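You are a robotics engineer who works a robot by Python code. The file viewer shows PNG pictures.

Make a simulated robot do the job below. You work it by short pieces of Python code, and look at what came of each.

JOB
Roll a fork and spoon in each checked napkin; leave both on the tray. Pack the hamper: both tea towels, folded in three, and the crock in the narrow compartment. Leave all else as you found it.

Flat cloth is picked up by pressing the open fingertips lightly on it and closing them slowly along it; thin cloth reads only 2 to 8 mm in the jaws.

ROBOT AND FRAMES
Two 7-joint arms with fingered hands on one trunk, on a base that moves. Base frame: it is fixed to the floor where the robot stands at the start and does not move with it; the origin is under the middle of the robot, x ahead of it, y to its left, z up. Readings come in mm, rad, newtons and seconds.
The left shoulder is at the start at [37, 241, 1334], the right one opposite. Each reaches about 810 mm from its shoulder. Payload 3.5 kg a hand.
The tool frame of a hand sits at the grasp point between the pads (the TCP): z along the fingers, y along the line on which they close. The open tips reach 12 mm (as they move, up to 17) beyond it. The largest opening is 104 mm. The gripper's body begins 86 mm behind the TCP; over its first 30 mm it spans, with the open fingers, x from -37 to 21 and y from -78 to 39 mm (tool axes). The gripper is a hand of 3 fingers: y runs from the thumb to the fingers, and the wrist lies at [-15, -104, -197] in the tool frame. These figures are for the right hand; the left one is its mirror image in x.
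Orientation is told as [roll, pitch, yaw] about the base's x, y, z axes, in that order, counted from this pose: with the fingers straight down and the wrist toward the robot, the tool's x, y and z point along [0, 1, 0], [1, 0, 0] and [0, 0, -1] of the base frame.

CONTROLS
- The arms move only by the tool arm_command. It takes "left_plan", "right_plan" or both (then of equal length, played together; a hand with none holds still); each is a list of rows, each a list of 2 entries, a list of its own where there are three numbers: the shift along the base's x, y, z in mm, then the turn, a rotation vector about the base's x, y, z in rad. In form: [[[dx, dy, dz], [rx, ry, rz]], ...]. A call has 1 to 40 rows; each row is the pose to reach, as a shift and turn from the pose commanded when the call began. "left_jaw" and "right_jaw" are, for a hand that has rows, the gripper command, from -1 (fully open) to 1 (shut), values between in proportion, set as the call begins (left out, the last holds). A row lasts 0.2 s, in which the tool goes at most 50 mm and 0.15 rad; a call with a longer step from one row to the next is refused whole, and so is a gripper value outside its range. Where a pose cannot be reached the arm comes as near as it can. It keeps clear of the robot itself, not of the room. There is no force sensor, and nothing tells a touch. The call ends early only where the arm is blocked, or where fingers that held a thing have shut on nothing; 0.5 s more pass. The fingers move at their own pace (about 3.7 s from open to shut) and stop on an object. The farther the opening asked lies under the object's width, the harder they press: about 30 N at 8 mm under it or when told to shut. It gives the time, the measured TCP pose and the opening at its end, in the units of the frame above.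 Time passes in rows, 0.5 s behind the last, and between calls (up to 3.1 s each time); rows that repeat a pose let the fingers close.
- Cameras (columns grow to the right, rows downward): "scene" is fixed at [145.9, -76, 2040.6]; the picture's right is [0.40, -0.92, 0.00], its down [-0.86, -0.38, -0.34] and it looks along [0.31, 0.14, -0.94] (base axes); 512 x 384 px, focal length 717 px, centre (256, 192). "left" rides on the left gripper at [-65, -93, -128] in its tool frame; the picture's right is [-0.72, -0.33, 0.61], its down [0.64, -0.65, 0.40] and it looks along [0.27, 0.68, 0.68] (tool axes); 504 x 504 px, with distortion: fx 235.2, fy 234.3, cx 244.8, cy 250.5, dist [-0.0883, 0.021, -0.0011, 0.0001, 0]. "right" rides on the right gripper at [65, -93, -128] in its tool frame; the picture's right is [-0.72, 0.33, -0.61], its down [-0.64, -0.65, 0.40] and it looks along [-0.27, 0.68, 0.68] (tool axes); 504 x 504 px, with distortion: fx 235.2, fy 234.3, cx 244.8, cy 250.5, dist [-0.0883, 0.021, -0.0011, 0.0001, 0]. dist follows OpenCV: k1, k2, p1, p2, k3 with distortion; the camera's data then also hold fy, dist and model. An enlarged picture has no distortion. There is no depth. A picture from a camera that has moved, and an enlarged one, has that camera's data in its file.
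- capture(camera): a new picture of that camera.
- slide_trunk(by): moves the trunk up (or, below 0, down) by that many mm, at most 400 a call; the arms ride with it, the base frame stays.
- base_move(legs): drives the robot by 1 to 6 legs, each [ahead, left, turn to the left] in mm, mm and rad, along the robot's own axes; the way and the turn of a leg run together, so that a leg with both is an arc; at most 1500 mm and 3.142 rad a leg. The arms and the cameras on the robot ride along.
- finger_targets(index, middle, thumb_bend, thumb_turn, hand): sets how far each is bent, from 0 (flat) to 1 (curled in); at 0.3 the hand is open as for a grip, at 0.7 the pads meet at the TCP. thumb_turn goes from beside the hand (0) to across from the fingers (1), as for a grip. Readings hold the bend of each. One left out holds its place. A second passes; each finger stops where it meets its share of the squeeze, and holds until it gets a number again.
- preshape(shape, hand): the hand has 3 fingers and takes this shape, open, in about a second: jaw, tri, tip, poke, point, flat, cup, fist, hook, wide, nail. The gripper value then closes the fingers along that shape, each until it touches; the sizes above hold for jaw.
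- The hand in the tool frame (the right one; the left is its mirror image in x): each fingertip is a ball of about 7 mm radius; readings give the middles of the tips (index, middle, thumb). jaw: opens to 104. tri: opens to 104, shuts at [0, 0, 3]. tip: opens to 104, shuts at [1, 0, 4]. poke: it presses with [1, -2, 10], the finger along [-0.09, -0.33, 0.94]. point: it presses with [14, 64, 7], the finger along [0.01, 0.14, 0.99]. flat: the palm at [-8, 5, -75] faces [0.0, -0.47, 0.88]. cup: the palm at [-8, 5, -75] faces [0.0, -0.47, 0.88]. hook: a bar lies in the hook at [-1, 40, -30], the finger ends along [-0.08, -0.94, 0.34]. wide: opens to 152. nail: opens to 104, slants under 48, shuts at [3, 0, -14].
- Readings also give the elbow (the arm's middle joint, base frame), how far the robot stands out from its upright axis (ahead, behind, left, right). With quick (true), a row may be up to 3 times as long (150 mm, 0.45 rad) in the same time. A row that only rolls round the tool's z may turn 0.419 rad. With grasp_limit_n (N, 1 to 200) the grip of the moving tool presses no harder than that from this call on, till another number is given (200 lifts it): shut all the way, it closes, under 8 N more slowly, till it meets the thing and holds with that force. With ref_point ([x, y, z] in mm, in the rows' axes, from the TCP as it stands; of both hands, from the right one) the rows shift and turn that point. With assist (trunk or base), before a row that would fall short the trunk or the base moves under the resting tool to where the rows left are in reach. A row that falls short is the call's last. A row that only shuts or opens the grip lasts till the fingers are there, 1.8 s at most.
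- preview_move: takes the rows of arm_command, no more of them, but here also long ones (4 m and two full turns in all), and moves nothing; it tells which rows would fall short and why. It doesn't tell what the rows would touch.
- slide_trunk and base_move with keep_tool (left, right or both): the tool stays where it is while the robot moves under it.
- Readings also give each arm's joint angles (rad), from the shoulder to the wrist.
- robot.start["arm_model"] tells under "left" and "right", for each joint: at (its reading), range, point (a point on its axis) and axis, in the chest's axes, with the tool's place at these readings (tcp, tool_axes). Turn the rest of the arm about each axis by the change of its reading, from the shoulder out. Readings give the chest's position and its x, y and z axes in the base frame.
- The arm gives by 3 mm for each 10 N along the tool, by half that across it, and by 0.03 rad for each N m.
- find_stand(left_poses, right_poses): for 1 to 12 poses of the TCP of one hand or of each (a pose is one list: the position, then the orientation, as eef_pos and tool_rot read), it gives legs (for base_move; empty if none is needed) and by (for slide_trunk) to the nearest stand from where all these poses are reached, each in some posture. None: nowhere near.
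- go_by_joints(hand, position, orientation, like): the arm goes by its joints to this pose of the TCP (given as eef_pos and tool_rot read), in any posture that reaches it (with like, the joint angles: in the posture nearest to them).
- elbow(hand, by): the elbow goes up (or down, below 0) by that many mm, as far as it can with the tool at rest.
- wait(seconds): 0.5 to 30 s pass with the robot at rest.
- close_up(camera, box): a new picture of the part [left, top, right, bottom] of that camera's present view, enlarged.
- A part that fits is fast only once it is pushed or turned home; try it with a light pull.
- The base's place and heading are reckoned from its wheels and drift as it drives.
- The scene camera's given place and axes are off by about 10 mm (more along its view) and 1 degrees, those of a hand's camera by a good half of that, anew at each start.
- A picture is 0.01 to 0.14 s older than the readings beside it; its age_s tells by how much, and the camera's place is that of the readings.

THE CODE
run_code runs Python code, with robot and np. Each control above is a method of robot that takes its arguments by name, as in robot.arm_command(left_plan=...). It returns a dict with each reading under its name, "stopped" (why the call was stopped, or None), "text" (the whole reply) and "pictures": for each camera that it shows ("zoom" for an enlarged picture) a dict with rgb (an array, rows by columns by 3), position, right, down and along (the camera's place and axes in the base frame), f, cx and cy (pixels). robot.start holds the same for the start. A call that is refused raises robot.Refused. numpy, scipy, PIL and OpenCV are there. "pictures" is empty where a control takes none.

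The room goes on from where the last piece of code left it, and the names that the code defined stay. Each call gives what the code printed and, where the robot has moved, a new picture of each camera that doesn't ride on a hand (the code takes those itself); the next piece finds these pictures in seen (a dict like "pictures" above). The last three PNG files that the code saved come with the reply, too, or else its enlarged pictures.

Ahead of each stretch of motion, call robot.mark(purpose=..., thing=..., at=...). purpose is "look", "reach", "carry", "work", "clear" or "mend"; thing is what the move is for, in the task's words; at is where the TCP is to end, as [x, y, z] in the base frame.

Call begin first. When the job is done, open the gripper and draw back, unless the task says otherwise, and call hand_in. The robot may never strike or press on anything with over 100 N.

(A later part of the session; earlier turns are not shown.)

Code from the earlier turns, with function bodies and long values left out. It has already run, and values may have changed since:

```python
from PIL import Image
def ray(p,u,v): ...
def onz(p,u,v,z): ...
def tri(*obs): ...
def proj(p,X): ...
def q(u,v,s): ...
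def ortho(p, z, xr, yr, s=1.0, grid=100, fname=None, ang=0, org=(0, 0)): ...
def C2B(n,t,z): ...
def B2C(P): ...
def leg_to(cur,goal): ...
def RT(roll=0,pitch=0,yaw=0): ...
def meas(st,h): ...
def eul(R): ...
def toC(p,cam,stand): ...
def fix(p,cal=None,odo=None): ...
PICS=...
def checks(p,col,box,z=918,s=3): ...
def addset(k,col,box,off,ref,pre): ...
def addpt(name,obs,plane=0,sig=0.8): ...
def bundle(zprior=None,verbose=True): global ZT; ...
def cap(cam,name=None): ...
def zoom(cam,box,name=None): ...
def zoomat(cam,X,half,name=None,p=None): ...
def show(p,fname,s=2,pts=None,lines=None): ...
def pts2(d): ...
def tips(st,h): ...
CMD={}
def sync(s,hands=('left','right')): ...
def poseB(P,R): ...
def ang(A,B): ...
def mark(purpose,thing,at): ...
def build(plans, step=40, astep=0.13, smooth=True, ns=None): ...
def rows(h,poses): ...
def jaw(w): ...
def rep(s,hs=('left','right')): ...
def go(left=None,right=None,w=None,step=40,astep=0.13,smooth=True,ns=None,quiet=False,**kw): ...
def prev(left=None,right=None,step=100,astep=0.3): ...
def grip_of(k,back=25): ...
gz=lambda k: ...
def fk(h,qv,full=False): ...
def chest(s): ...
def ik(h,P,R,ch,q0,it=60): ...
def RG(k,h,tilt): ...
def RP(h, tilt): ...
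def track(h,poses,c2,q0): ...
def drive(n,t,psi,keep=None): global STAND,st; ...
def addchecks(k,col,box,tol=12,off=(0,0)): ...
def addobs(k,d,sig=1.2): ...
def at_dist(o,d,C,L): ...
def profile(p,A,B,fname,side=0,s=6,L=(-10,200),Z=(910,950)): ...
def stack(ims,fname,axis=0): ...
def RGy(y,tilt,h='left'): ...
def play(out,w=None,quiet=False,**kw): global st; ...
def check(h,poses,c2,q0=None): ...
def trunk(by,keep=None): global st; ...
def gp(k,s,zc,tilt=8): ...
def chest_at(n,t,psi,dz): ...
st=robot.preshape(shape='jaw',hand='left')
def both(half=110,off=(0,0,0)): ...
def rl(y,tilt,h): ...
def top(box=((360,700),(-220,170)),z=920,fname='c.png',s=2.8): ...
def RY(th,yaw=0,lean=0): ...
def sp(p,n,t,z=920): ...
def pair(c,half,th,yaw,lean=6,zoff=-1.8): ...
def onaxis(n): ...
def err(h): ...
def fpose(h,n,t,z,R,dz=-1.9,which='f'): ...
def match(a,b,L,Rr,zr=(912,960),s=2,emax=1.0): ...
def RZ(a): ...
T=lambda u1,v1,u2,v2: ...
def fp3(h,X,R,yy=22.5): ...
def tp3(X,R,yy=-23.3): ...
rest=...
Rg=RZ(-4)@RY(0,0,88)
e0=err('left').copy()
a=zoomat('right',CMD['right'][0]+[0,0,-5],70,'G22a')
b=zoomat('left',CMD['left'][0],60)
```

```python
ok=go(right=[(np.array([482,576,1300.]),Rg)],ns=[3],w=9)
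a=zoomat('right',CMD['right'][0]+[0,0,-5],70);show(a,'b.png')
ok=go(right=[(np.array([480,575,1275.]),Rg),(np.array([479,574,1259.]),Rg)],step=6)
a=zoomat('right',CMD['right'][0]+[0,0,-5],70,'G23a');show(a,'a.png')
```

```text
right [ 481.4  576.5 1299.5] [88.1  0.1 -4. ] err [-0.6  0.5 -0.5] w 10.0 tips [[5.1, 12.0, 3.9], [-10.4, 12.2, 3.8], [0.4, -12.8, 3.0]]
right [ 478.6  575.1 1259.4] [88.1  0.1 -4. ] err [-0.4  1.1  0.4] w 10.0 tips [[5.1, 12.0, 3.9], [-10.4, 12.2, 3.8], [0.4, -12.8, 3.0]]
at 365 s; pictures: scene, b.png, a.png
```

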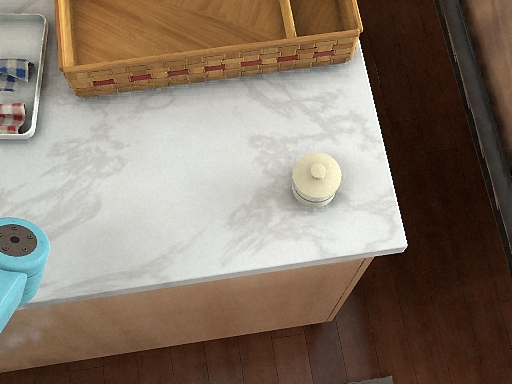

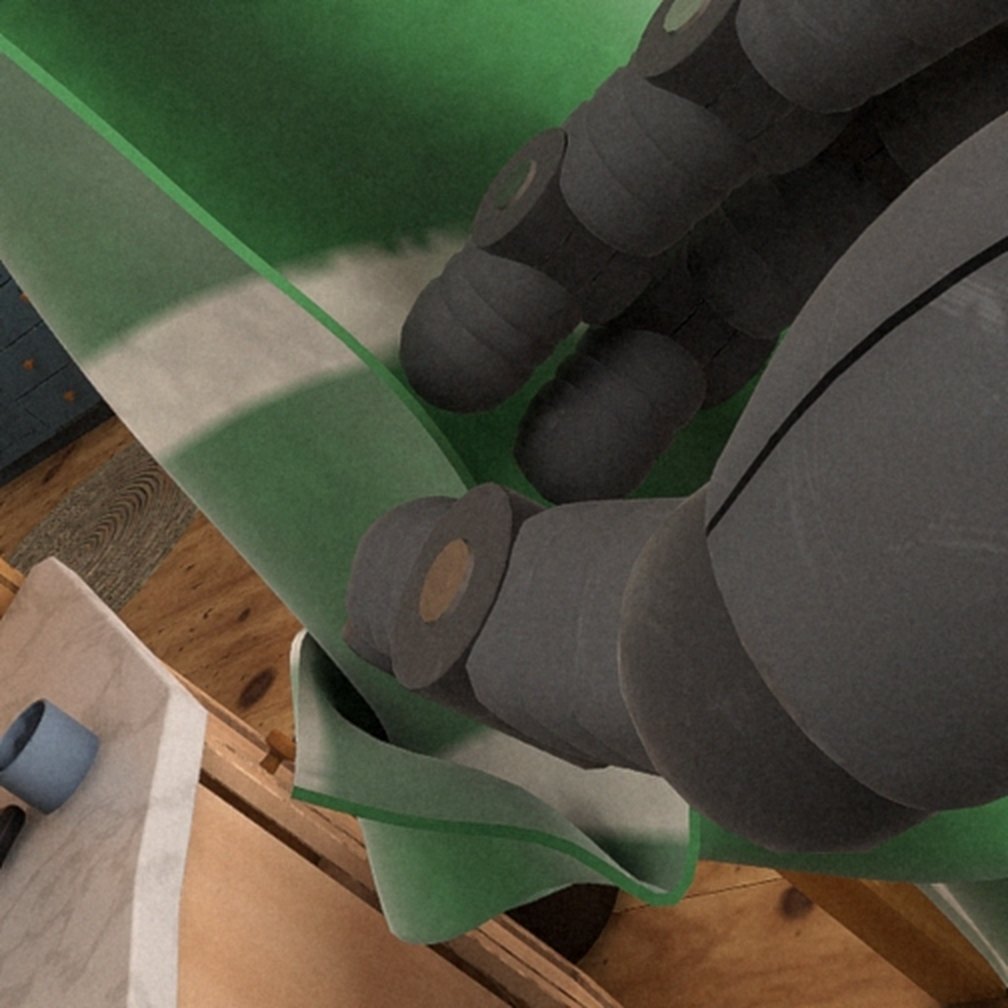

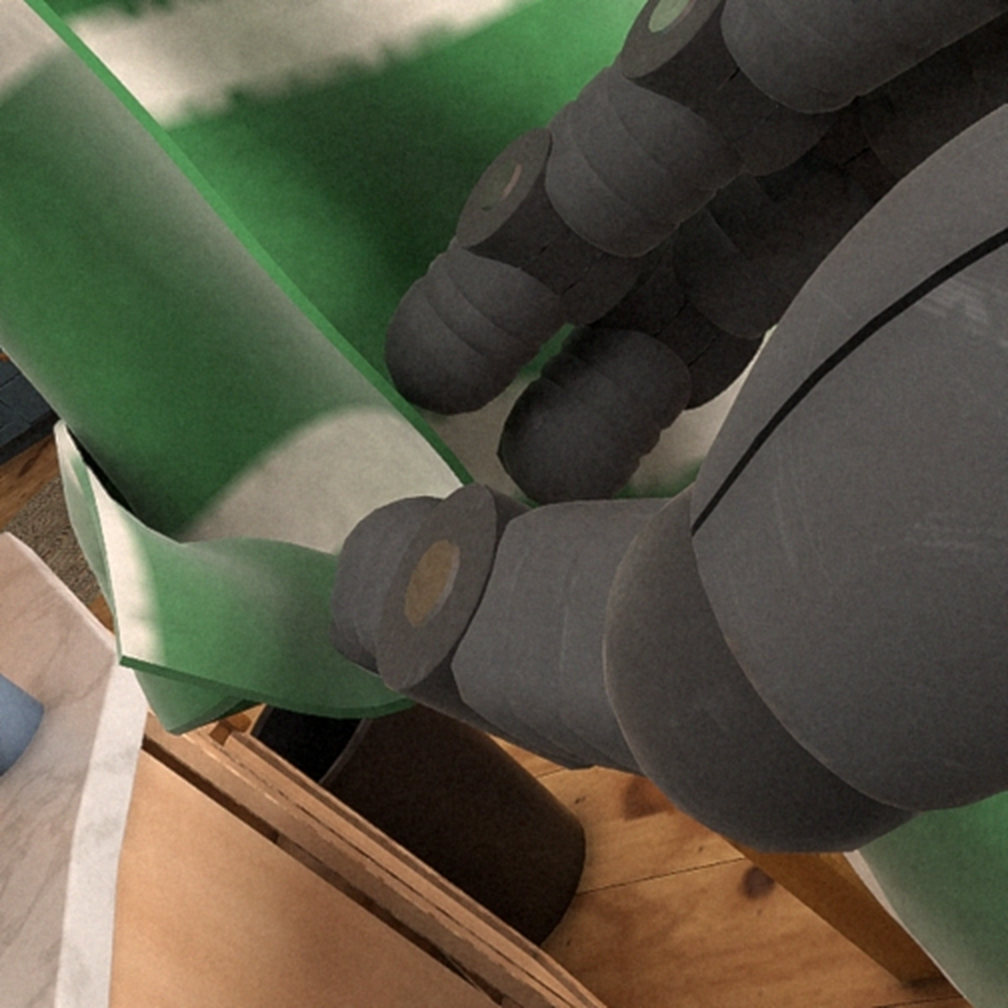

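```python
PL,RLh=CMD['left']
ok=go(left=[(PL+[0,-30,0],RLh),(PL+[0,-36,0],RLh)],right=[(np.array([479,577,1256.]),Rg),(np.array([478,578,1243.]),Rg)],ns=[5,3])
a=zoomat('right',CMD['right'][0]+[0,0,-5],70,'G24a');show(a,'a.png')
pr=cap('right');show(pr,'b.png')
```

```text
left [ 535.8  573.9 1515. ] [ -0.4 -59.9 -14.6] err [ 0.8 -0.1  0. ] w 0.0 tips [[-9.0, 0.4, 2.3], [11.5, -1.2, 3.6], [0.2, -6.4, 3.1]]
right [ 477.3  578.5 1243. ] [88.1  0.1 -4. ] err [-0.7  0.5  0. ] w 10.0 tips [[5.1, 12.0, 3.9], [-10.4, 12.2, 3.8], [0.4, -12.8, 3.0]]
at 369 s; pictures: scene, a.png, b.png
```

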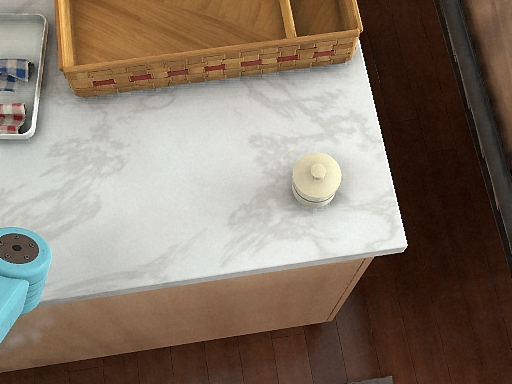

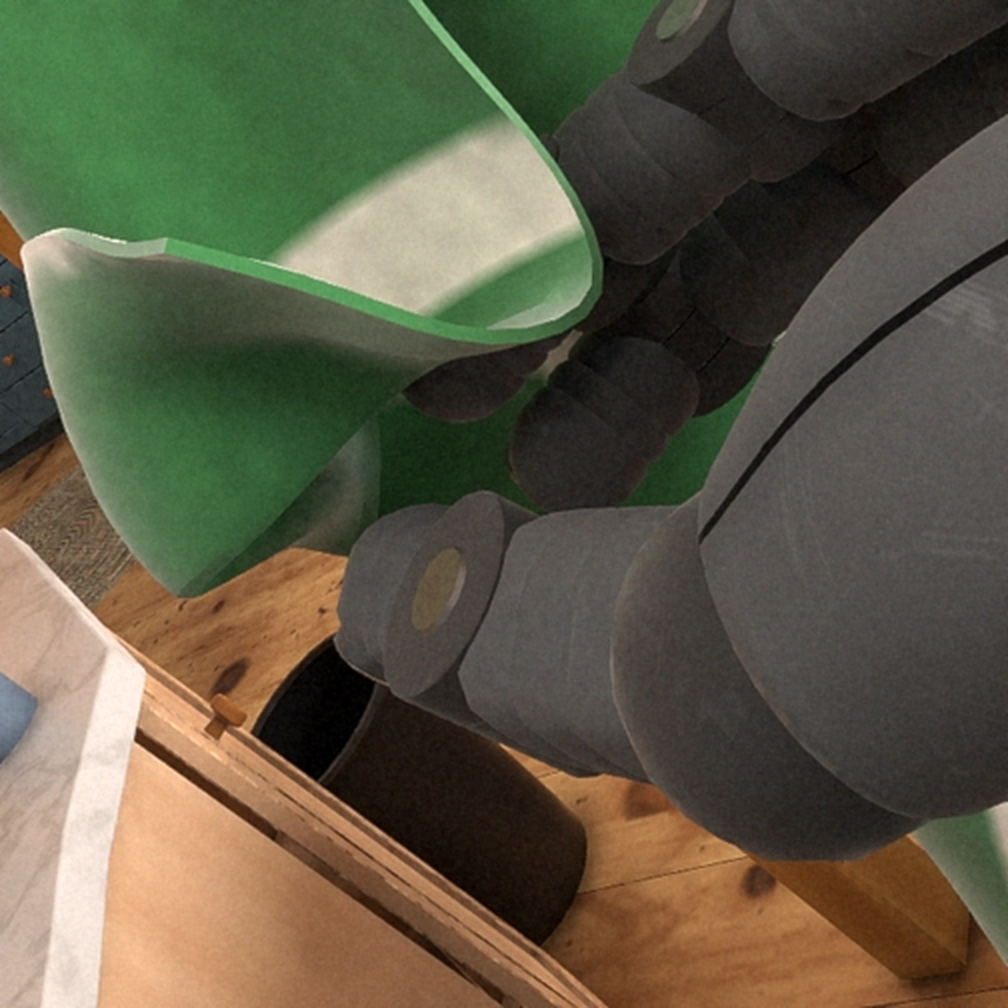

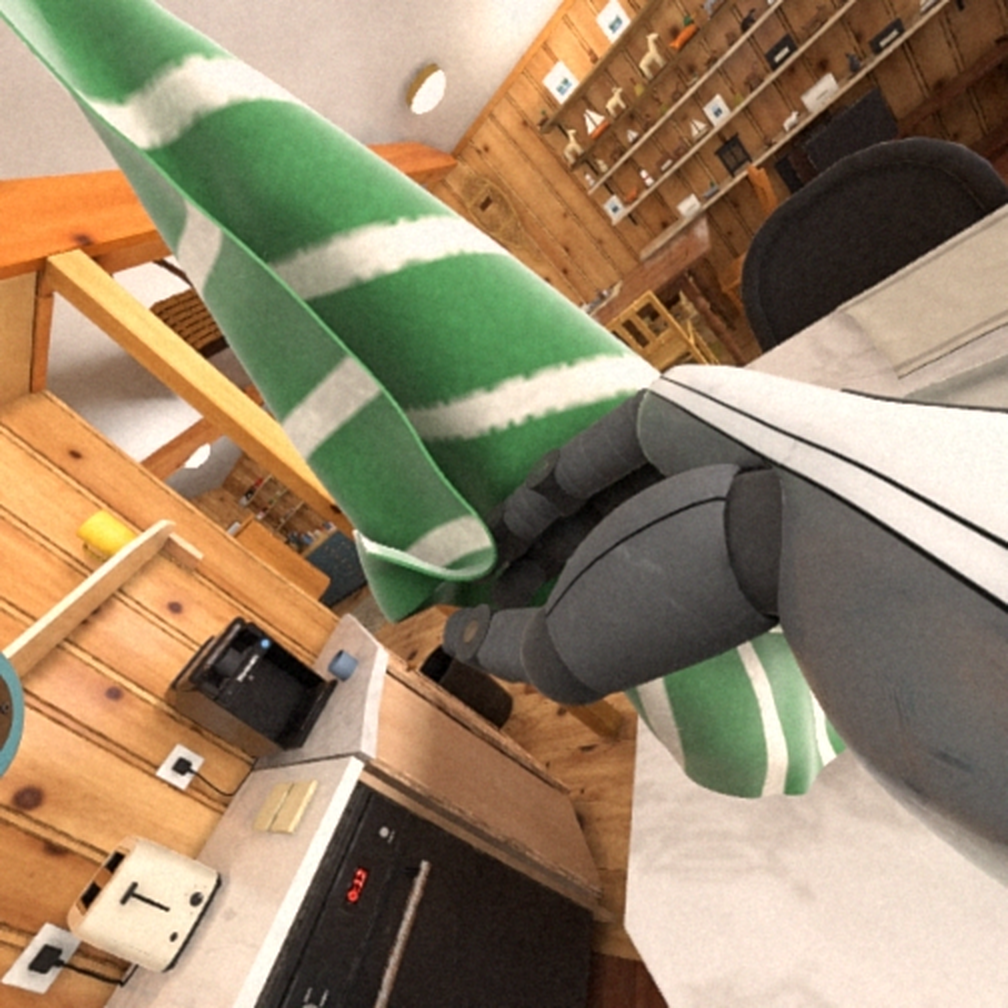

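```python
mark('mend','green tea towel',[465,535,1285])
Rg=RZ(-20)@RY(-20,0,88)
ok=go(right=[(np.array([470,530,1238.]),RZ(-8)@RY(-3,0,88)),(np.array([452,480,1255.]),RZ(-14)@RY(-12,0,88)),(np.array([448,470,1280.]),Rg)],step=16,w=22)
robot.wait(seconds=1.0)
a25=zoomat('right',np.array([475,535,1280.]),70,'G25a');r2=rest-[0,36,0];show(a25,'a.png',pts=r2,lines=[np.array([p,p+[0,20,0]]) for p in r2])
```

```text
right [ 470.6  536.1 1239.3] [88.3 -2.5 -7.5] err [ 22.6  66.1 -40.7] w 21.9 tips [[6.6, 18.2, 3.8], [-11.1, 17.9, 4.2], [0.0, -19.3, 2.4]]
SHORT ['right hand out of reach, approached as far as the arm can: row 4 (row 4: joint 4 at its end (1 is at the shoulder); short by 5.0 mm and 0.0 rad)']
at 372 s; pictures: scene, a.png
```

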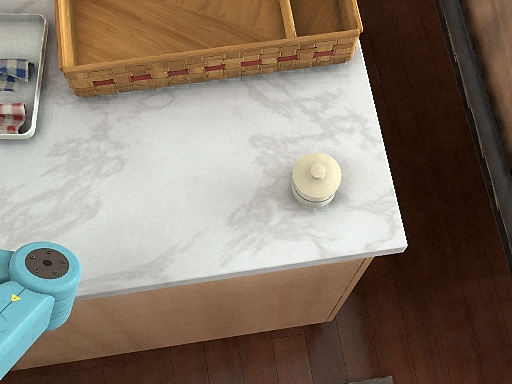

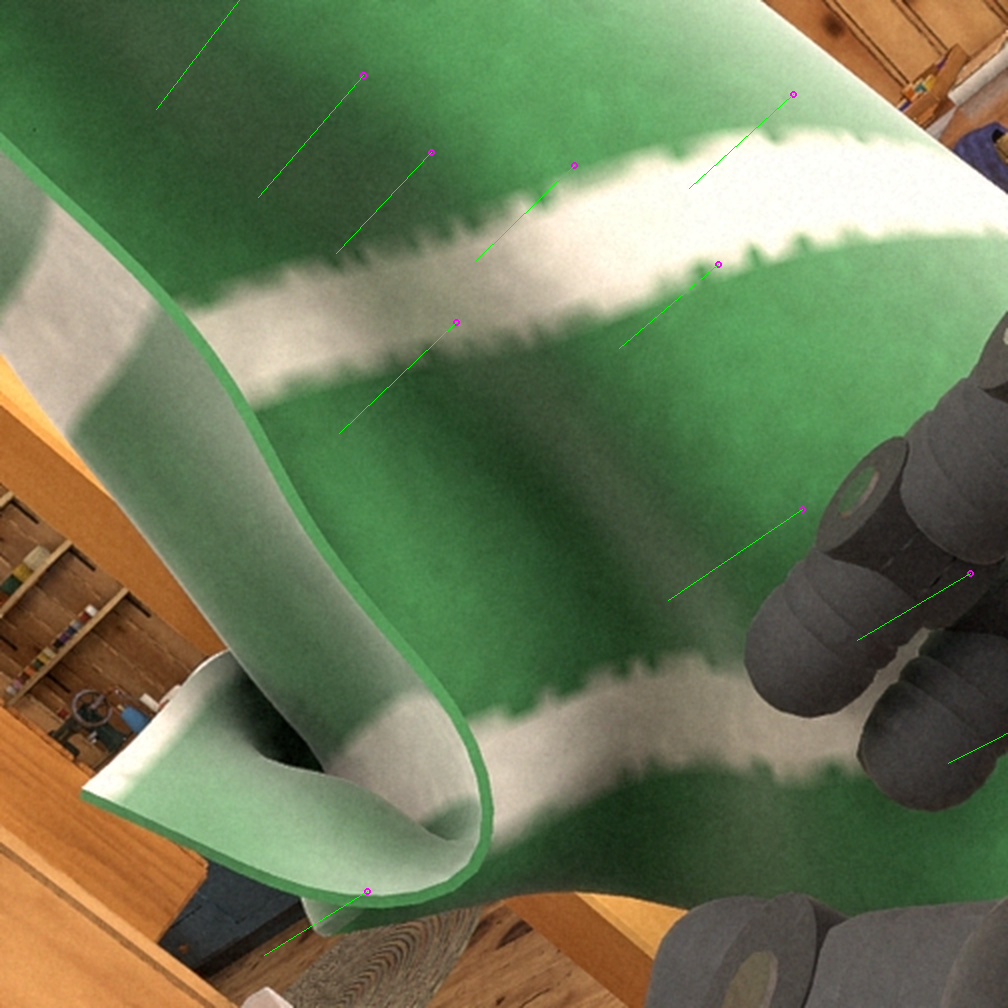

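```python
import inspect
rep(st)
```

```text
left [ 535.8  574.4 1515.1] [ -0.4 -60.  -14.6] err [0.8 0.4 0.1] w 0.0 tips [[-9.0, 0.4, 2.3], [11.5, -1.2, 3.6], [0.2, -6.4, 3.1]]
right [ 470.6  536.1 1239.3] [88.3 -2.5 -7.5] err [0. 0. 0.] w 21.9 tips [[6.6, 18.2, 3.8], [-11.1, 17.9, 4.2], [0.0, -19.3, 2.4]]
at 372 s; pictures: none, as the robot has not moved
```

```python
a=cap('right','H0r');b=cap('left','H0l')
show(a,'a.png');show(b,'b.png')
c=zoomat('right',CMD['right'][0]+[10,0,30],90,'H0z');show(c,'c.png')
```

```text
at 372 s; pictures: a.png, b.png, c.png
```

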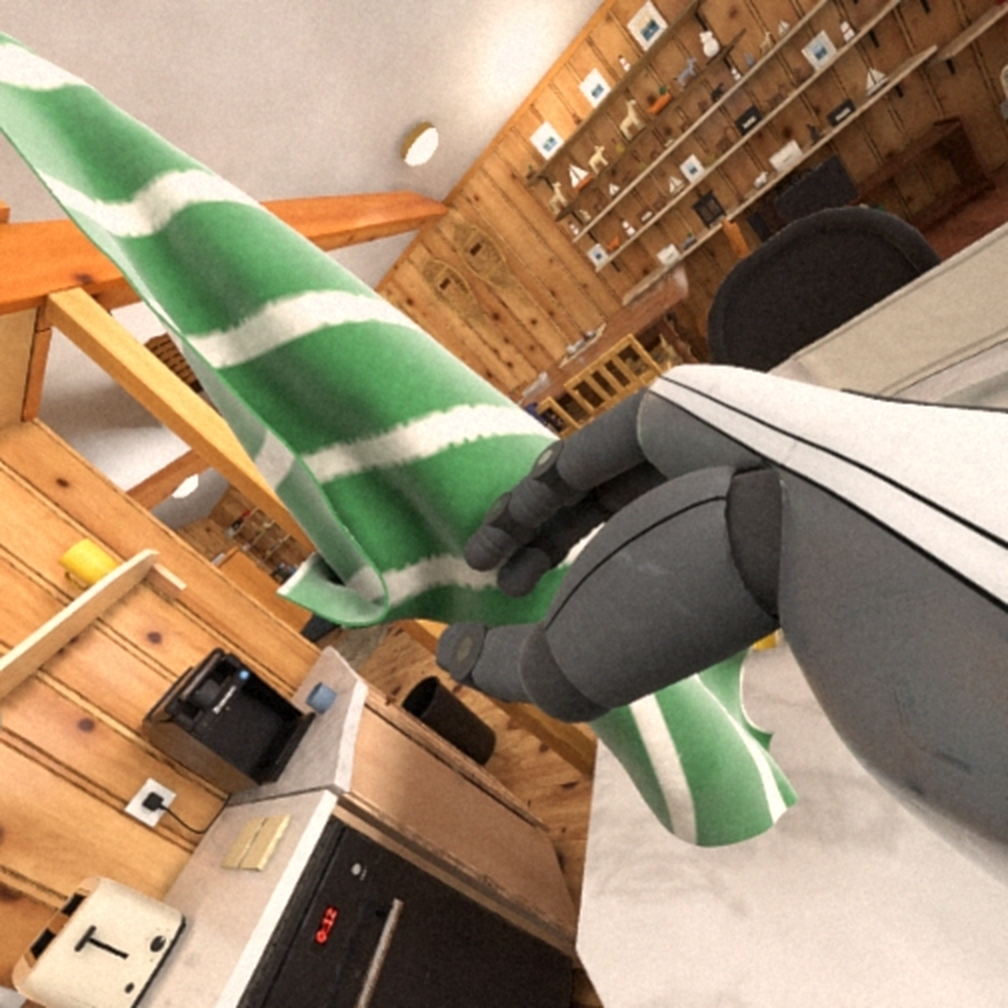

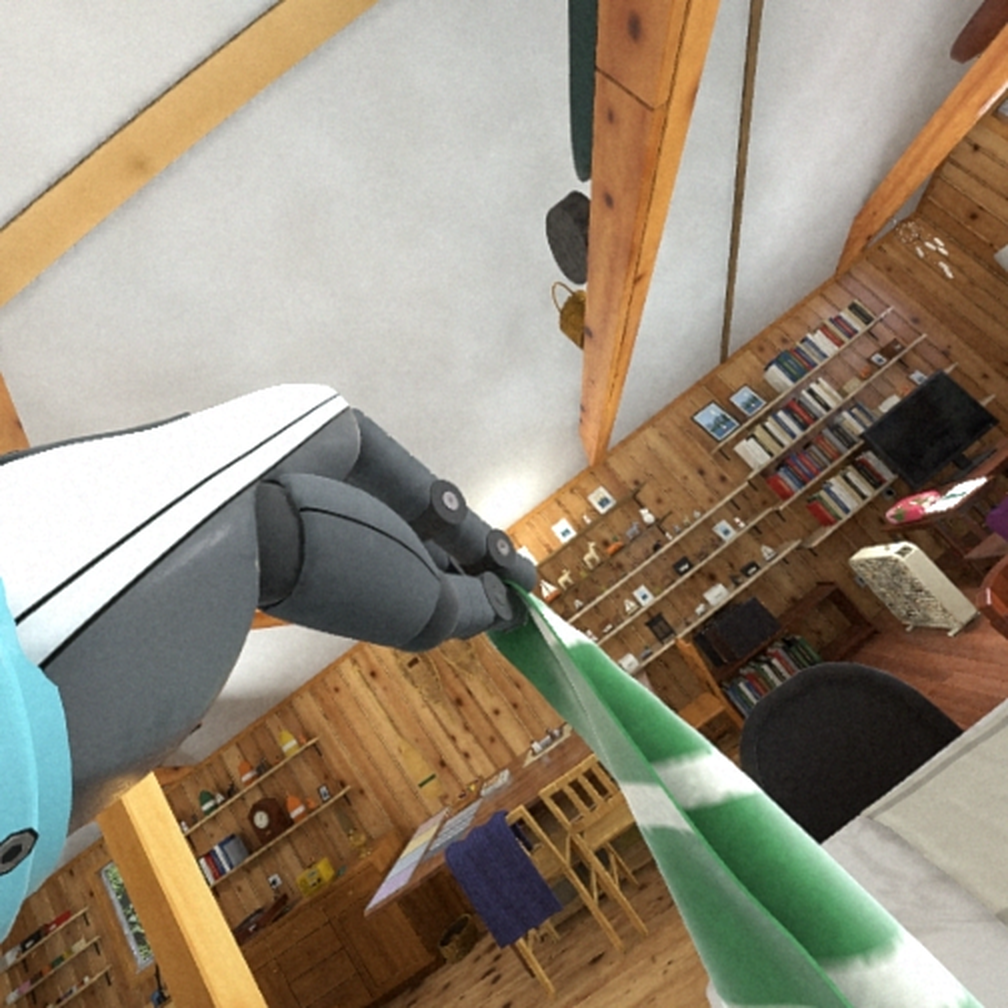

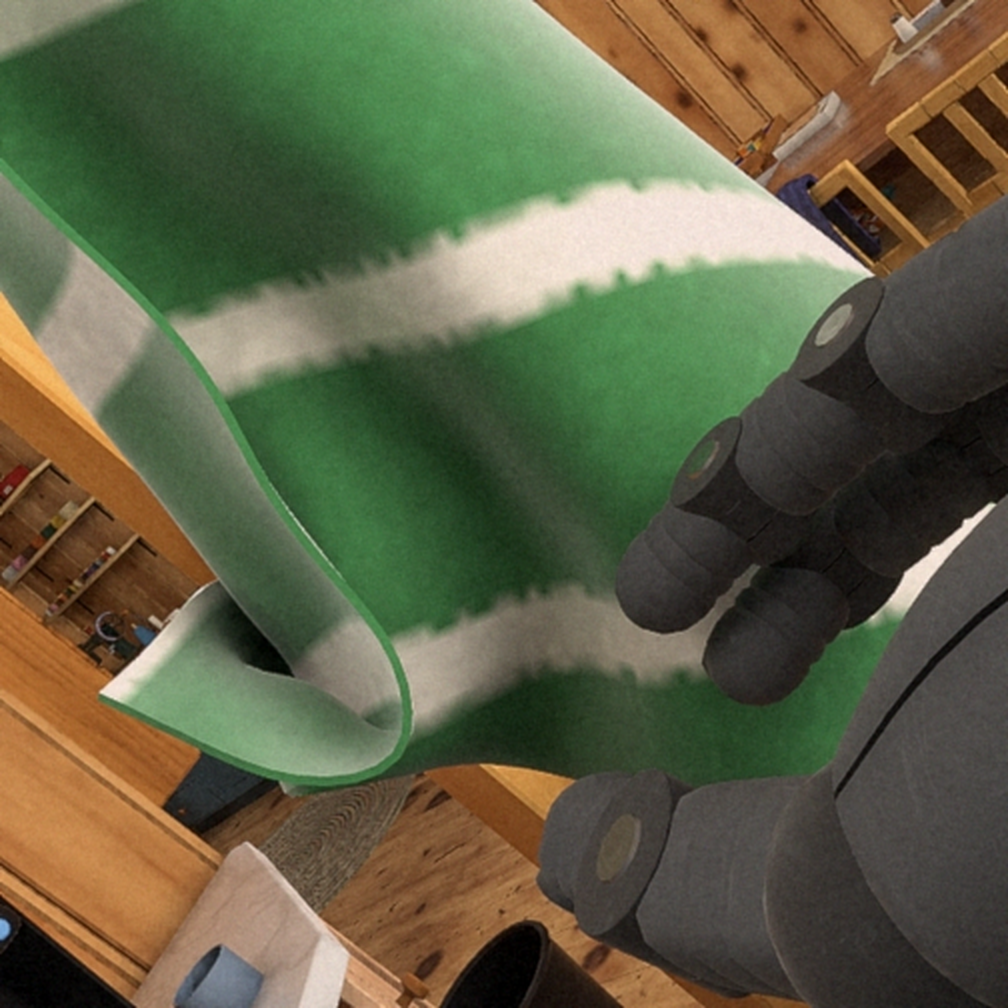

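```python
print(st['text'])
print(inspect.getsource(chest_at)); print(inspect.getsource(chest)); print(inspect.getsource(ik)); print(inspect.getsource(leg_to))
for uv in [(596,740),(585,850),(576,945),(590,1000)]:
    print(onz(a,*q(*uv,2),916).round(1))
z=fix(PICS['H0z'])
for uv in [(100,697),(410,720),(370,775),(215,583),(160,320),(290,790)]:
    o,d=ray(z,*q(*uv,2)); print(uv,[ (o+d*(tt-o[1])/d[1]).round(0).tolist() for tt in (530,550,570)])
print(list(PICS.keys())[-40:])
```

```text
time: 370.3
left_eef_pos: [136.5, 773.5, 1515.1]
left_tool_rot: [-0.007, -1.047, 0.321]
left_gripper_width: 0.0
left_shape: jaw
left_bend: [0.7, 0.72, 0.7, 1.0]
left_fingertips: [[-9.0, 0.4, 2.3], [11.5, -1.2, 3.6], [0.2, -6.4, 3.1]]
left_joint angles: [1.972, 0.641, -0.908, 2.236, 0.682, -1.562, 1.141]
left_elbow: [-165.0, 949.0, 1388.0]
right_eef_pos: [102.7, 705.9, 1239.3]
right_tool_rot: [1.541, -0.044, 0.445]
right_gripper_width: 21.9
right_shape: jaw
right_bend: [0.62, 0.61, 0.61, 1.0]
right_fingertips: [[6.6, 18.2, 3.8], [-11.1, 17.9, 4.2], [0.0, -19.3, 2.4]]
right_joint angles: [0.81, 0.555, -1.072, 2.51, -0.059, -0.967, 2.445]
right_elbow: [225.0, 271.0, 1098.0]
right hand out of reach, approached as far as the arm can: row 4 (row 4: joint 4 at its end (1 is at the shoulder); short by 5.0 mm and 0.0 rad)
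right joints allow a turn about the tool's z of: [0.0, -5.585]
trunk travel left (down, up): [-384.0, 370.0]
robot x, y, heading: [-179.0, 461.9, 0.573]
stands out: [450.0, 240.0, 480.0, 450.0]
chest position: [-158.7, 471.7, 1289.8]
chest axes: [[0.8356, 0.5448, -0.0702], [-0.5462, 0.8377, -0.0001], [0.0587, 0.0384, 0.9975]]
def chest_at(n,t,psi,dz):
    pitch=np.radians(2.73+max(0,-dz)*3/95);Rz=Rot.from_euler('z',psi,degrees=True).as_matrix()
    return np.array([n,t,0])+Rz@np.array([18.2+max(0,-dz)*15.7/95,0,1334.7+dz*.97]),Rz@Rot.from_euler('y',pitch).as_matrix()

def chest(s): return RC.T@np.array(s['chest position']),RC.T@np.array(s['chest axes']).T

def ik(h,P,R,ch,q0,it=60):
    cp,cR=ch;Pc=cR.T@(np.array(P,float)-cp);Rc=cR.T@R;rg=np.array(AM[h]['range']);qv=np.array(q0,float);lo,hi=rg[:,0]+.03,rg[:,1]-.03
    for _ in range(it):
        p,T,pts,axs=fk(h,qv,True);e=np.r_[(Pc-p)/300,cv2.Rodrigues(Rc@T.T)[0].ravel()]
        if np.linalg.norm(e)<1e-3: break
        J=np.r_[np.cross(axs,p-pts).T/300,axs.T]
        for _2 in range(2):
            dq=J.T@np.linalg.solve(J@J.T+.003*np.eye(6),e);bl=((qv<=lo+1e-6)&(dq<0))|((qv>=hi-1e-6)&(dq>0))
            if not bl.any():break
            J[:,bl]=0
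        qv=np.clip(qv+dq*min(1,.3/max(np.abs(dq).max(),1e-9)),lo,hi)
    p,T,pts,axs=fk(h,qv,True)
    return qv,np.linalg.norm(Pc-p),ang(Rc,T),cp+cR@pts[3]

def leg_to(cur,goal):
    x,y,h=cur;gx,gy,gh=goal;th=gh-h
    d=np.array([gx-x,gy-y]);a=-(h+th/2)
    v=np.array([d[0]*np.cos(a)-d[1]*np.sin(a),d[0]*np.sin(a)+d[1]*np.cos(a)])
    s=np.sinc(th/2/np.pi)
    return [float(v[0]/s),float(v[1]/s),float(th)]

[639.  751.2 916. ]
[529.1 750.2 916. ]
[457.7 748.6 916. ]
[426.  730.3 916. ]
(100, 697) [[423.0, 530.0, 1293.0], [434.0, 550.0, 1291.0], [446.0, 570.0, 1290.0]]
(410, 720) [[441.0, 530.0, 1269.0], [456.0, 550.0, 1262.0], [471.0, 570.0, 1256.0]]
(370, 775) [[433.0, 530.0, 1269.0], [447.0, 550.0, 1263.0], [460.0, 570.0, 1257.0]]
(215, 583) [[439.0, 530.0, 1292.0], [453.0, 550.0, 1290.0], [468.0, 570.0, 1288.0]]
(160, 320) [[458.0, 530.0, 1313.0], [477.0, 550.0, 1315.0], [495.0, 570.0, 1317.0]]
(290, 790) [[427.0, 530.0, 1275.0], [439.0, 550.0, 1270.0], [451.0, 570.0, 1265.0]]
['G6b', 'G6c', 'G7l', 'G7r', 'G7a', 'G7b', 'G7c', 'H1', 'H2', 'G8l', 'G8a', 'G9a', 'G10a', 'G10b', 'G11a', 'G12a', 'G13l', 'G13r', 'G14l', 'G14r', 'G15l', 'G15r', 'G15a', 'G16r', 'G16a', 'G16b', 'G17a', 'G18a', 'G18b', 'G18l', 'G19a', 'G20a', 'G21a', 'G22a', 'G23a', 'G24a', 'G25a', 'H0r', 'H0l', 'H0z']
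at 372 s; pictures: none, as the robot has not moved
```

```python
ks=[k for k in PICS if PICS[k]['stand']==5 and PICS[k].get('dist') is not None and np.any(np.array(PICS[k]['dist'])!=0)]
print(ks)
ims=[]
for k in ks:
    p=fix(PICS[k]);uv=proj(p,[[360,500,916],[360,300,916],[360,650,916]]);D=np.array([360,500,916])-p['position']
    print(k,p['position'].round(0),uv.round(0).tolist(),(D@p['along']).round(0))
top(((300,1050),(-480,200)),916,'c.png',1.4)
```

```text
['G2l', 'G2r', 'G4l', 'G4r', 'G5l', 'G5r', 'G6l', 'G6r', 'G7l', 'G7r', 'G8l', 'G13l', 'G13r', 'G14l', 'G14r', 'G15l', 'G15r', 'G16r', 'G18l', 'H0r', 'H0l']
G2l [ 455.  618. 1219.] [[718.0, 383.0], [10800.0, -830.0], [456.0, 453.0]] 147.0
G2r [ 383.  448. 1172.] [[-14.0, 335.0], [59.0, 660.0], [-60.0, 170.0]] 162.0
G4l [ 514.  672. 1050.] [[-6167.0, 239.0], [-11525.0, 4856.0], [-8051.0, -5501.0]] -61.0
G4r [ 518.  537. 1040.] [[3436.0, -3913.0], [-30895.0, -1353748.0], [2294.0, -166.0]] -48.0
G5l [ 515.  666. 1050.] [[-2791.0, -86.0], [-2977.0, 1180.0], [-10087.0, -8881.0]] -70.0
G5r [ 518.  536. 1040.] [[3273.0, -3644.0], [-24506.0, -1280223.0], [2213.0, -134.0]] -49.0
G6l [ 390.  804. 1275.] [[476.0, 487.0], [558.0, 422.0], [386.0, 563.0]] 255.0
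G6r [ 395.  537. 1387.] [[3472.0, -4697.0], [78094.0, -369931.0], [1377.0, -665.0]] -110.0
G7l [ 377.  814. 1333.] [[415.0, 514.0], [483.0, 452.0], [334.0, 591.0]] 293.0
G7r [ 418.  400. 1470.] [[866.0, -343.0], [395.0, 2.0], [28490.0, -19619.0]] -201.0
G8l [ 528.  856. 1259.] [[302.0, 519.0], [340.0, 447.0], [239.0, 674.0]] 319.0
G13l [ 392.  783. 1482.] [[1034.0, 1069.0], [682.0, 528.0], [4252.0, 6721.0]] 208.0
G13r [ 406.  341. 1436.] [[-21387229.0, 14574421.0], [5501.0, -5911.0], [-8200.0, 4094.0]] 25.0
G14l [ 363.  587. 1498.] [[-2605.0, -2451.0], [-4748.0, -2101.0], [-1994.0, -3422.0]] -148.0
G14r [ 443.  410. 1347.] [[-320.0, 2222.0], [-70031611.0, -1430380619.0], [29.0, 619.0]] 128.0
G15l [ 362.  588. 1499.] [[-2711.0, -2554.0], [-4973.0, -2218.0], [-2063.0, -3532.0]] -147.0
G15r [ 470.  307. 1295.] [[271.0, 697.0], [21791.0, 47240.0], [187.0, 543.0]] 199.0
G16r [ 391.  356. 1346.] [[435.0, 609.0], [17337.0, 15847.0], [305.0, 516.0]] 216.0
G18l [ 362.  588. 1499.] [[-2709.0, -2553.0], [-4971.0, -2217.0], [-2062.0, -3530.0]] -147.0
H0r [ 365.  428. 1301.] [[780.0, 996.0], [5595348.0, 3272340.0], [354.0, 611.0]] 137.0
H0l [ 363.  552. 1499.] [[-2491.0, -2689.0], [-4362.0, -2225.0], [-1964.0, -3932.0]] -146.0
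at 372 s; pictures: c.png
```

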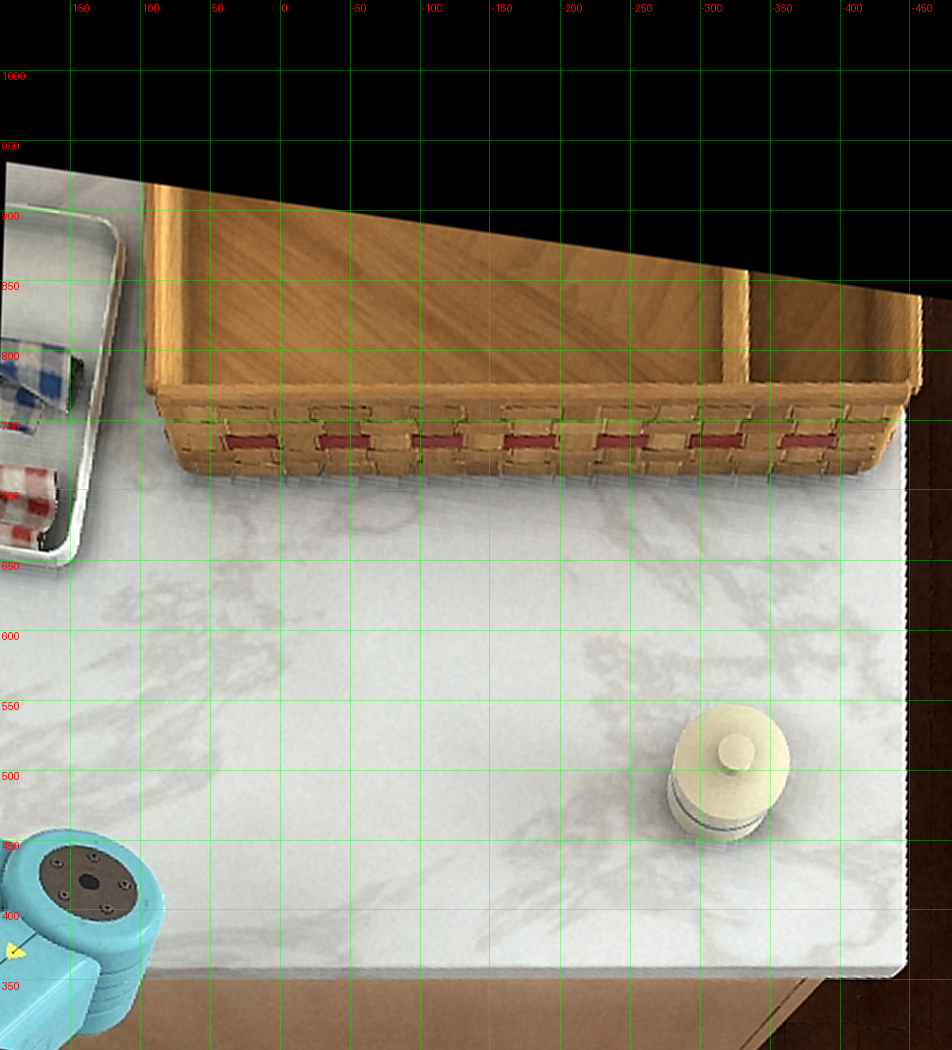

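```python
ims=[ortho(fix(PICS[k]),916,(250,560),(100,800),1.4,grid=50) for k in ['G2r','G8l','H0r']]
W=max(i.width for i in ims);I=Image.new('RGB',(W,sum(i.height for i in ims)))
y=0
for i in ims: I.paste(i,(0,y));y+=i.height
I.save('a.png')
```

```text
at 372 s; pictures: a.png
```

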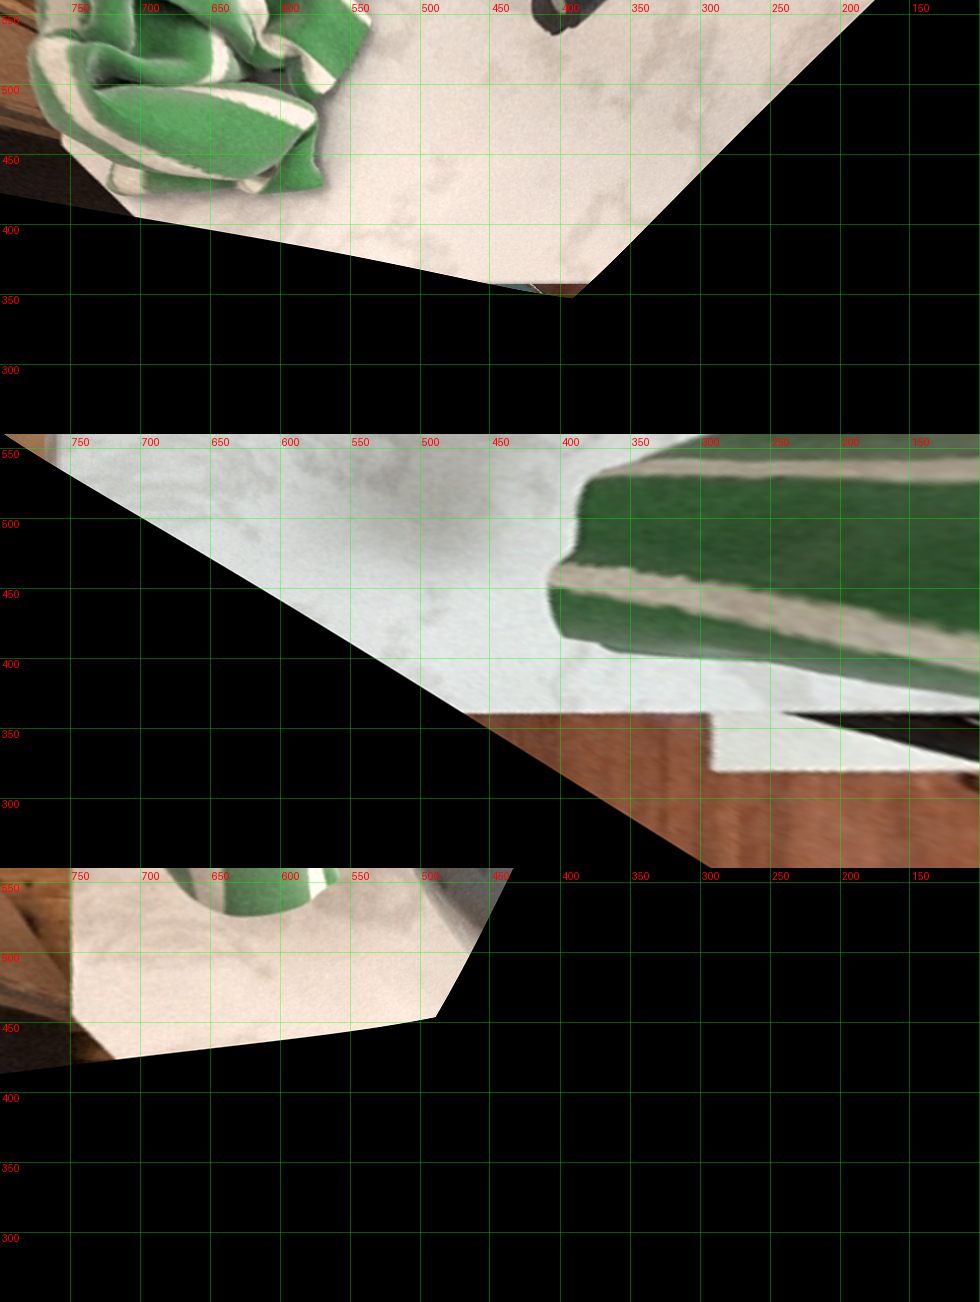

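```python
tc=-124
def dp(n,z,th,lean=0,yaw=0,half=143):
    return (np.array([n,tc+half,z]),RZ(-yaw)@RY(th,0,-lean)),(np.array([n,tc-half,z]),RZ(yaw)@RY(th,0,lean))
path=[(600,1490,-65),(740,1480,-65),(740,1370,-55),(900,1210,-50),(735,1060,-35),(860,985,-35),(875,965,-30),(890,965,-35),(900,965,-40)]
for dz in (-45,-90,-130,-170):
    c2=chest_at(120,tc,0,dz)
    print(dz,c2[0].round(0))
    for h,i in (('left',0),('right',1)):
        print('  ',h,check(h,[dp(*p)[i] for p in path],c2))
```

```text
-45 [ 146. -124. 1291.]
   left [(0, 2.3, -1.8, 1240), (0, 1.8, -1.3, 1204), (0, 1.9, -1.3, 1141), (0, 1.1, -0.6, 1147), (0, 1.8, -0.9, 1021), (0, 1.0, -0.4, 1090), (0, 0.7, -0.4, 1119), (0, 0.5, -0.1, 1142), (3, 0.2, 0.1, 1165)]
   right [(0, 2.3, -1.7, 1320), (0, 1.8, -1.3, 1294), (0, 1.9, -1.3, 1242), (0, 1.1, -0.7, 1197), (0, 1.8, -1.1, 1106), (0, 1.0, -0.6, 1119), (0, 0.7, -0.5, 1139), (0, 0.5, -0.3, 1146), (3, 0.2, -0.3, 1165)]
-90 [ 153. -124. 1247.]
   left [(0, 2.2, -1.8, 1251), (0, 1.7, -1.3, 1205), (0, 1.9, -1.4, 1138), (0, 1.2, -0.7, 1115), (0, 1.9, -1.1, 985), (0, 1.1, -0.6, 1039), (0, 0.9, -0.6, 1062), (0, 0.8, -0.4, 1070), (0, 0.7, -0.2, 1079)]
   right [(0, 2.2, -1.7, 1342), (0, 1.7, -1.3, 1280), (0, 1.9, -1.4, 1226), (0, 1.2, -0.8, 1174), (0, 1.9, -1.2, 1081), (0, 1.1, -0.7, 1085), (0, 0.9, -0.7, 1099), (0, 0.8, -0.5, 1097), (0, 0.7, -0.5, 1093)]
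-130 [ 160. -124. 1209.]
   left [(0, 2.1, -1.8, 1255), (0, 1.7, -1.4, 1206), (0, 1.8, -1.5, 1138), (0, 1.2, -0.8, 1093), (0, 2.0, -1.3, 958), (0, 1.3, -0.7, 1001), (0, 1.1, -0.7, 1021), (0, 1.0, -0.6, 1025), (0, 0.9, -0.4, 1028)]
   right [(0, 2.1, -1.6, 1335), (0, 1.7, -1.3, 1268), (0, 1.8, -1.4, 1213), (0, 1.2, -0.8, 1154), (0, 2.0, -1.3, 1059), (0, 1.3, -0.8, 1058), (0, 1.1, -0.8, 1069), (0, 1.0, -0.7, 1066), (0, 0.9, -0.6, 1060)]
-170 [ 166. -124. 1170.]
   left [(0, 1.9, -1.8, 1256), (0, 1.5, -1.4, 1208), (0, 1.8, -1.5, 1139), (0, 1.2, -0.9, 1076), (0, 2.0, -1.4, 938), (0, 1.4, -0.9, 968), (0, 1.2, -0.9, 987), (0, 1.1, -0.7, 987), (0, 1.1, -0.6, 986)]
   right [(0, 1.9, -1.6, 1322), (0, 1.5, -1.3, 1257), (0, 1.8, -1.5, 1201), (0, 1.2, -0.9, 1136), (0, 2.0, -1.4, 1040), (0, 1.4, -0.9, 1033), (0, 1.2, -0.9, 1042), (0, 1.1, -0.8, 1038), (0, 1.1, -0.7, 1031)]
at 372 s; pictures: none, as the robot has not moved
```

```python
mark('carry','green tea towel',[588,19,1515])
ok=go(left=[([570,628,1515],RZ(-15)@RY(-60))],right=[([505,495,1285],RZ(-7.5)@RY(0,0,88))],step=20,w={'right':26})
if ok:
    drive(119,-124,0)
    print(st['text'][-500:])
    s=cap('scene','J0s');a=cap('right','J0r');show(s,'a.png');show(a,'b.png')
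```

```text
left [ 570.2  628.8 1514.7] [ -0.3 -59.9 -14.6] err [ 0.2  0.8 -0.3] w 0.0 tips [[-9.0, 0.4, 2.3], [11.5, -1.2, 3.6], [0.2, -6.4, 3.1]]
right [ 505.6  494.7 1285.3] [87.9 -0.4 -7.4] err [ 0.6 -0.3  0.3] w 25.7 tips [[5.7, 20.4, 3.7], [-11.9, 20.8, 5.0], [-0.9, -20.4, 3.2]]
base [ 111.1 -135.2    0. ] 0.8 None
left [ 586.    13.3 1515. ] [ -0.3 -59.9 -14.2] err [0. 0. 0.] w 0.0 tips [[-9.0, 0.4, 2.3], [11.5, -1.2, 3.6], [0.2, -6.4, 3.1]]
right [ 521.9 -120.8 1285.1] [87.9 -0.4 -6.9] err [0. 0. 0.] w 25.7 tips [[5.7, 20.4, 3.7], [-11.9, 20.8, 5.0], [-0.9, -20.4, 3.2]]
 25.7
right_shape: jaw
right_bend: [0.6, 0.6, 0.6, 1.0]
right_fingertips: [[5.7, 20.4, 3.7], [-11.9, 20.8, 5.0], [-0.9, -20.4, 3.2]]
right_joint angles: [0.991, 0.716, -0.939, 2.484, 0.276, -0.897, 2.47]
right_elbow: [611.0, -265.0, 1155.0]
trunk travel left (down, up): [-384.0, 370.0]
robot x, y, heading: [166.8, -52.9, 0.59]
stands out: [490.0, 240.0, 520.0, 500.0]
chest position: [192.4, -37.8, 1289.7]
chest axes: [[0.831, 0.5518, -0.0702], [-0.5531, 0.8331, 0.0002], [0.0586, 0.0387, 0.9975]]
at 378 s; pictures: scene, a.png, b.png
```

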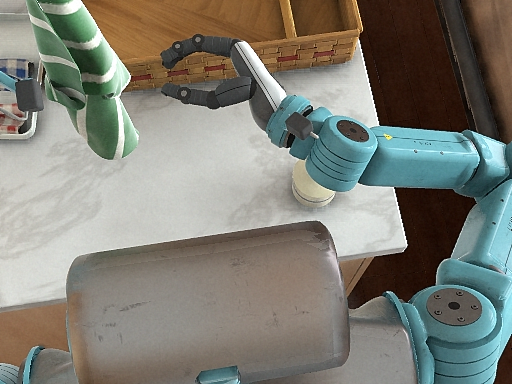

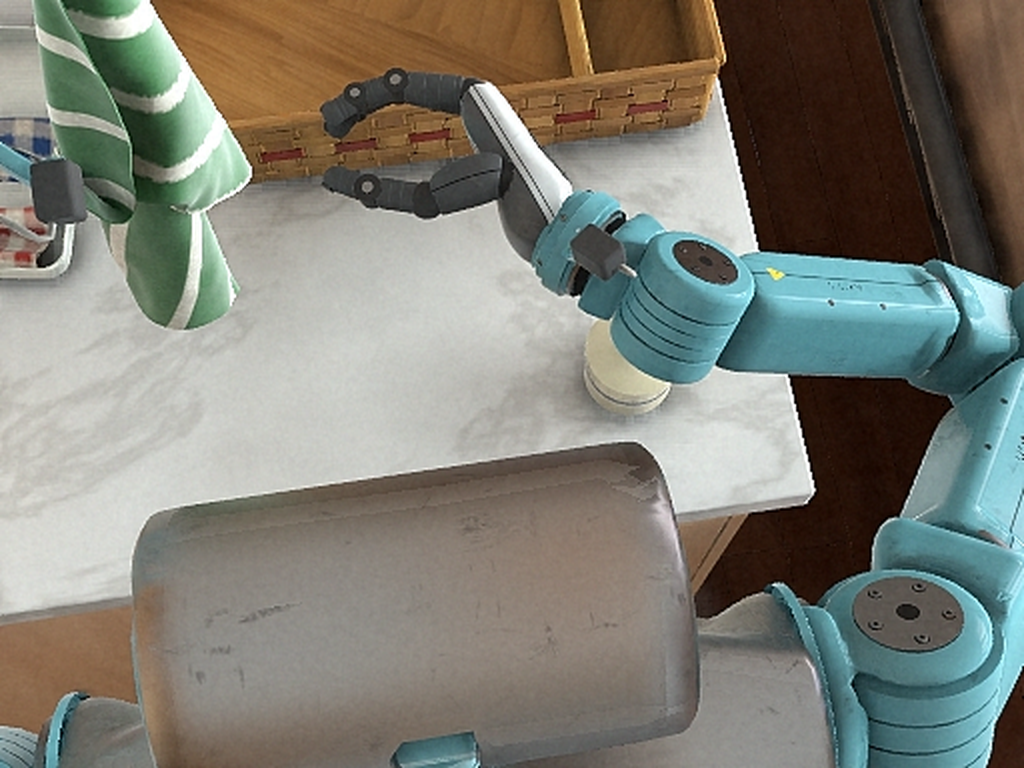

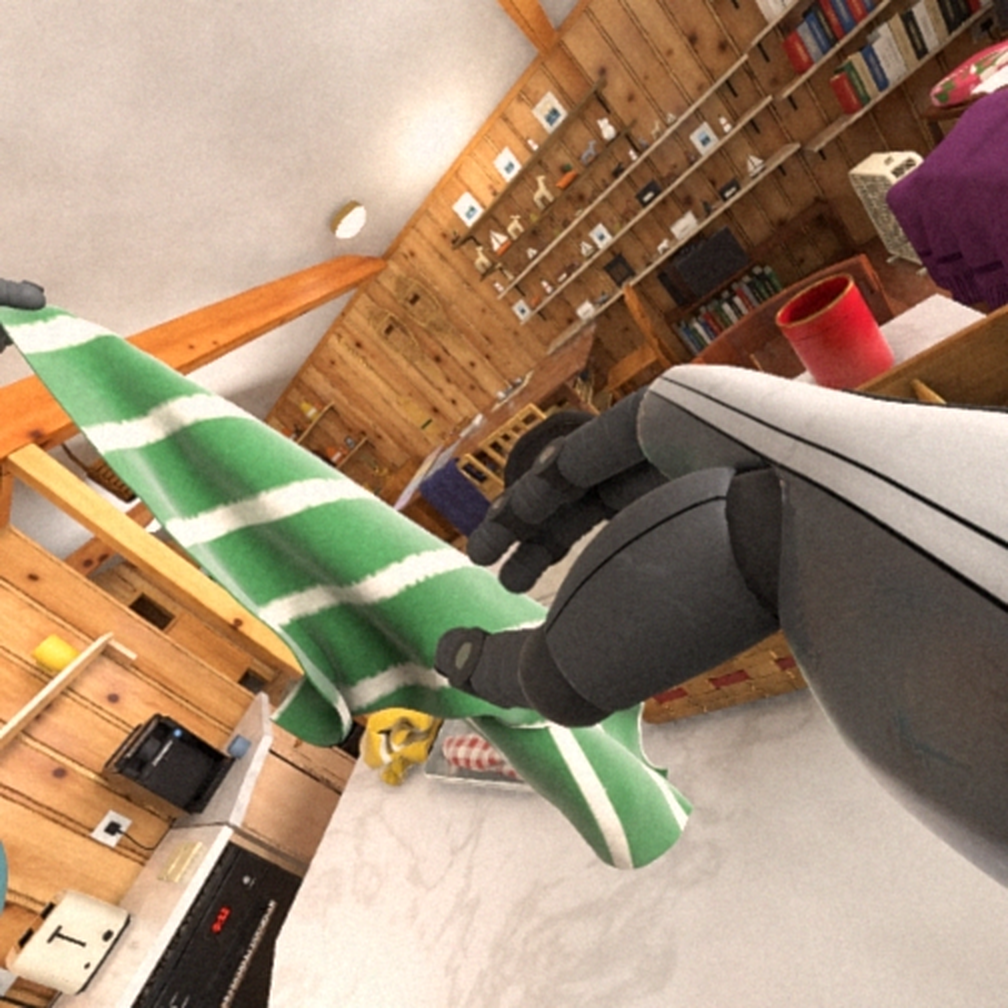

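```python
zs=zoom('scene',[20,35,200,170],'J0zs');T=tips(st,'right');print(T.round(1))
show(zs,'a.png',pts=T)
zr=zoom('right',[110,270,250,410],'J0zr');show(zr,'b.png',pts=T)
```

```text
[[ 542.6 -119.4 1290.8]
 [ 543.2 -118.8 1273.2]
 [ 502.  -115.3 1283.9]]
at 381 s; pictures: a.png, b.png
```

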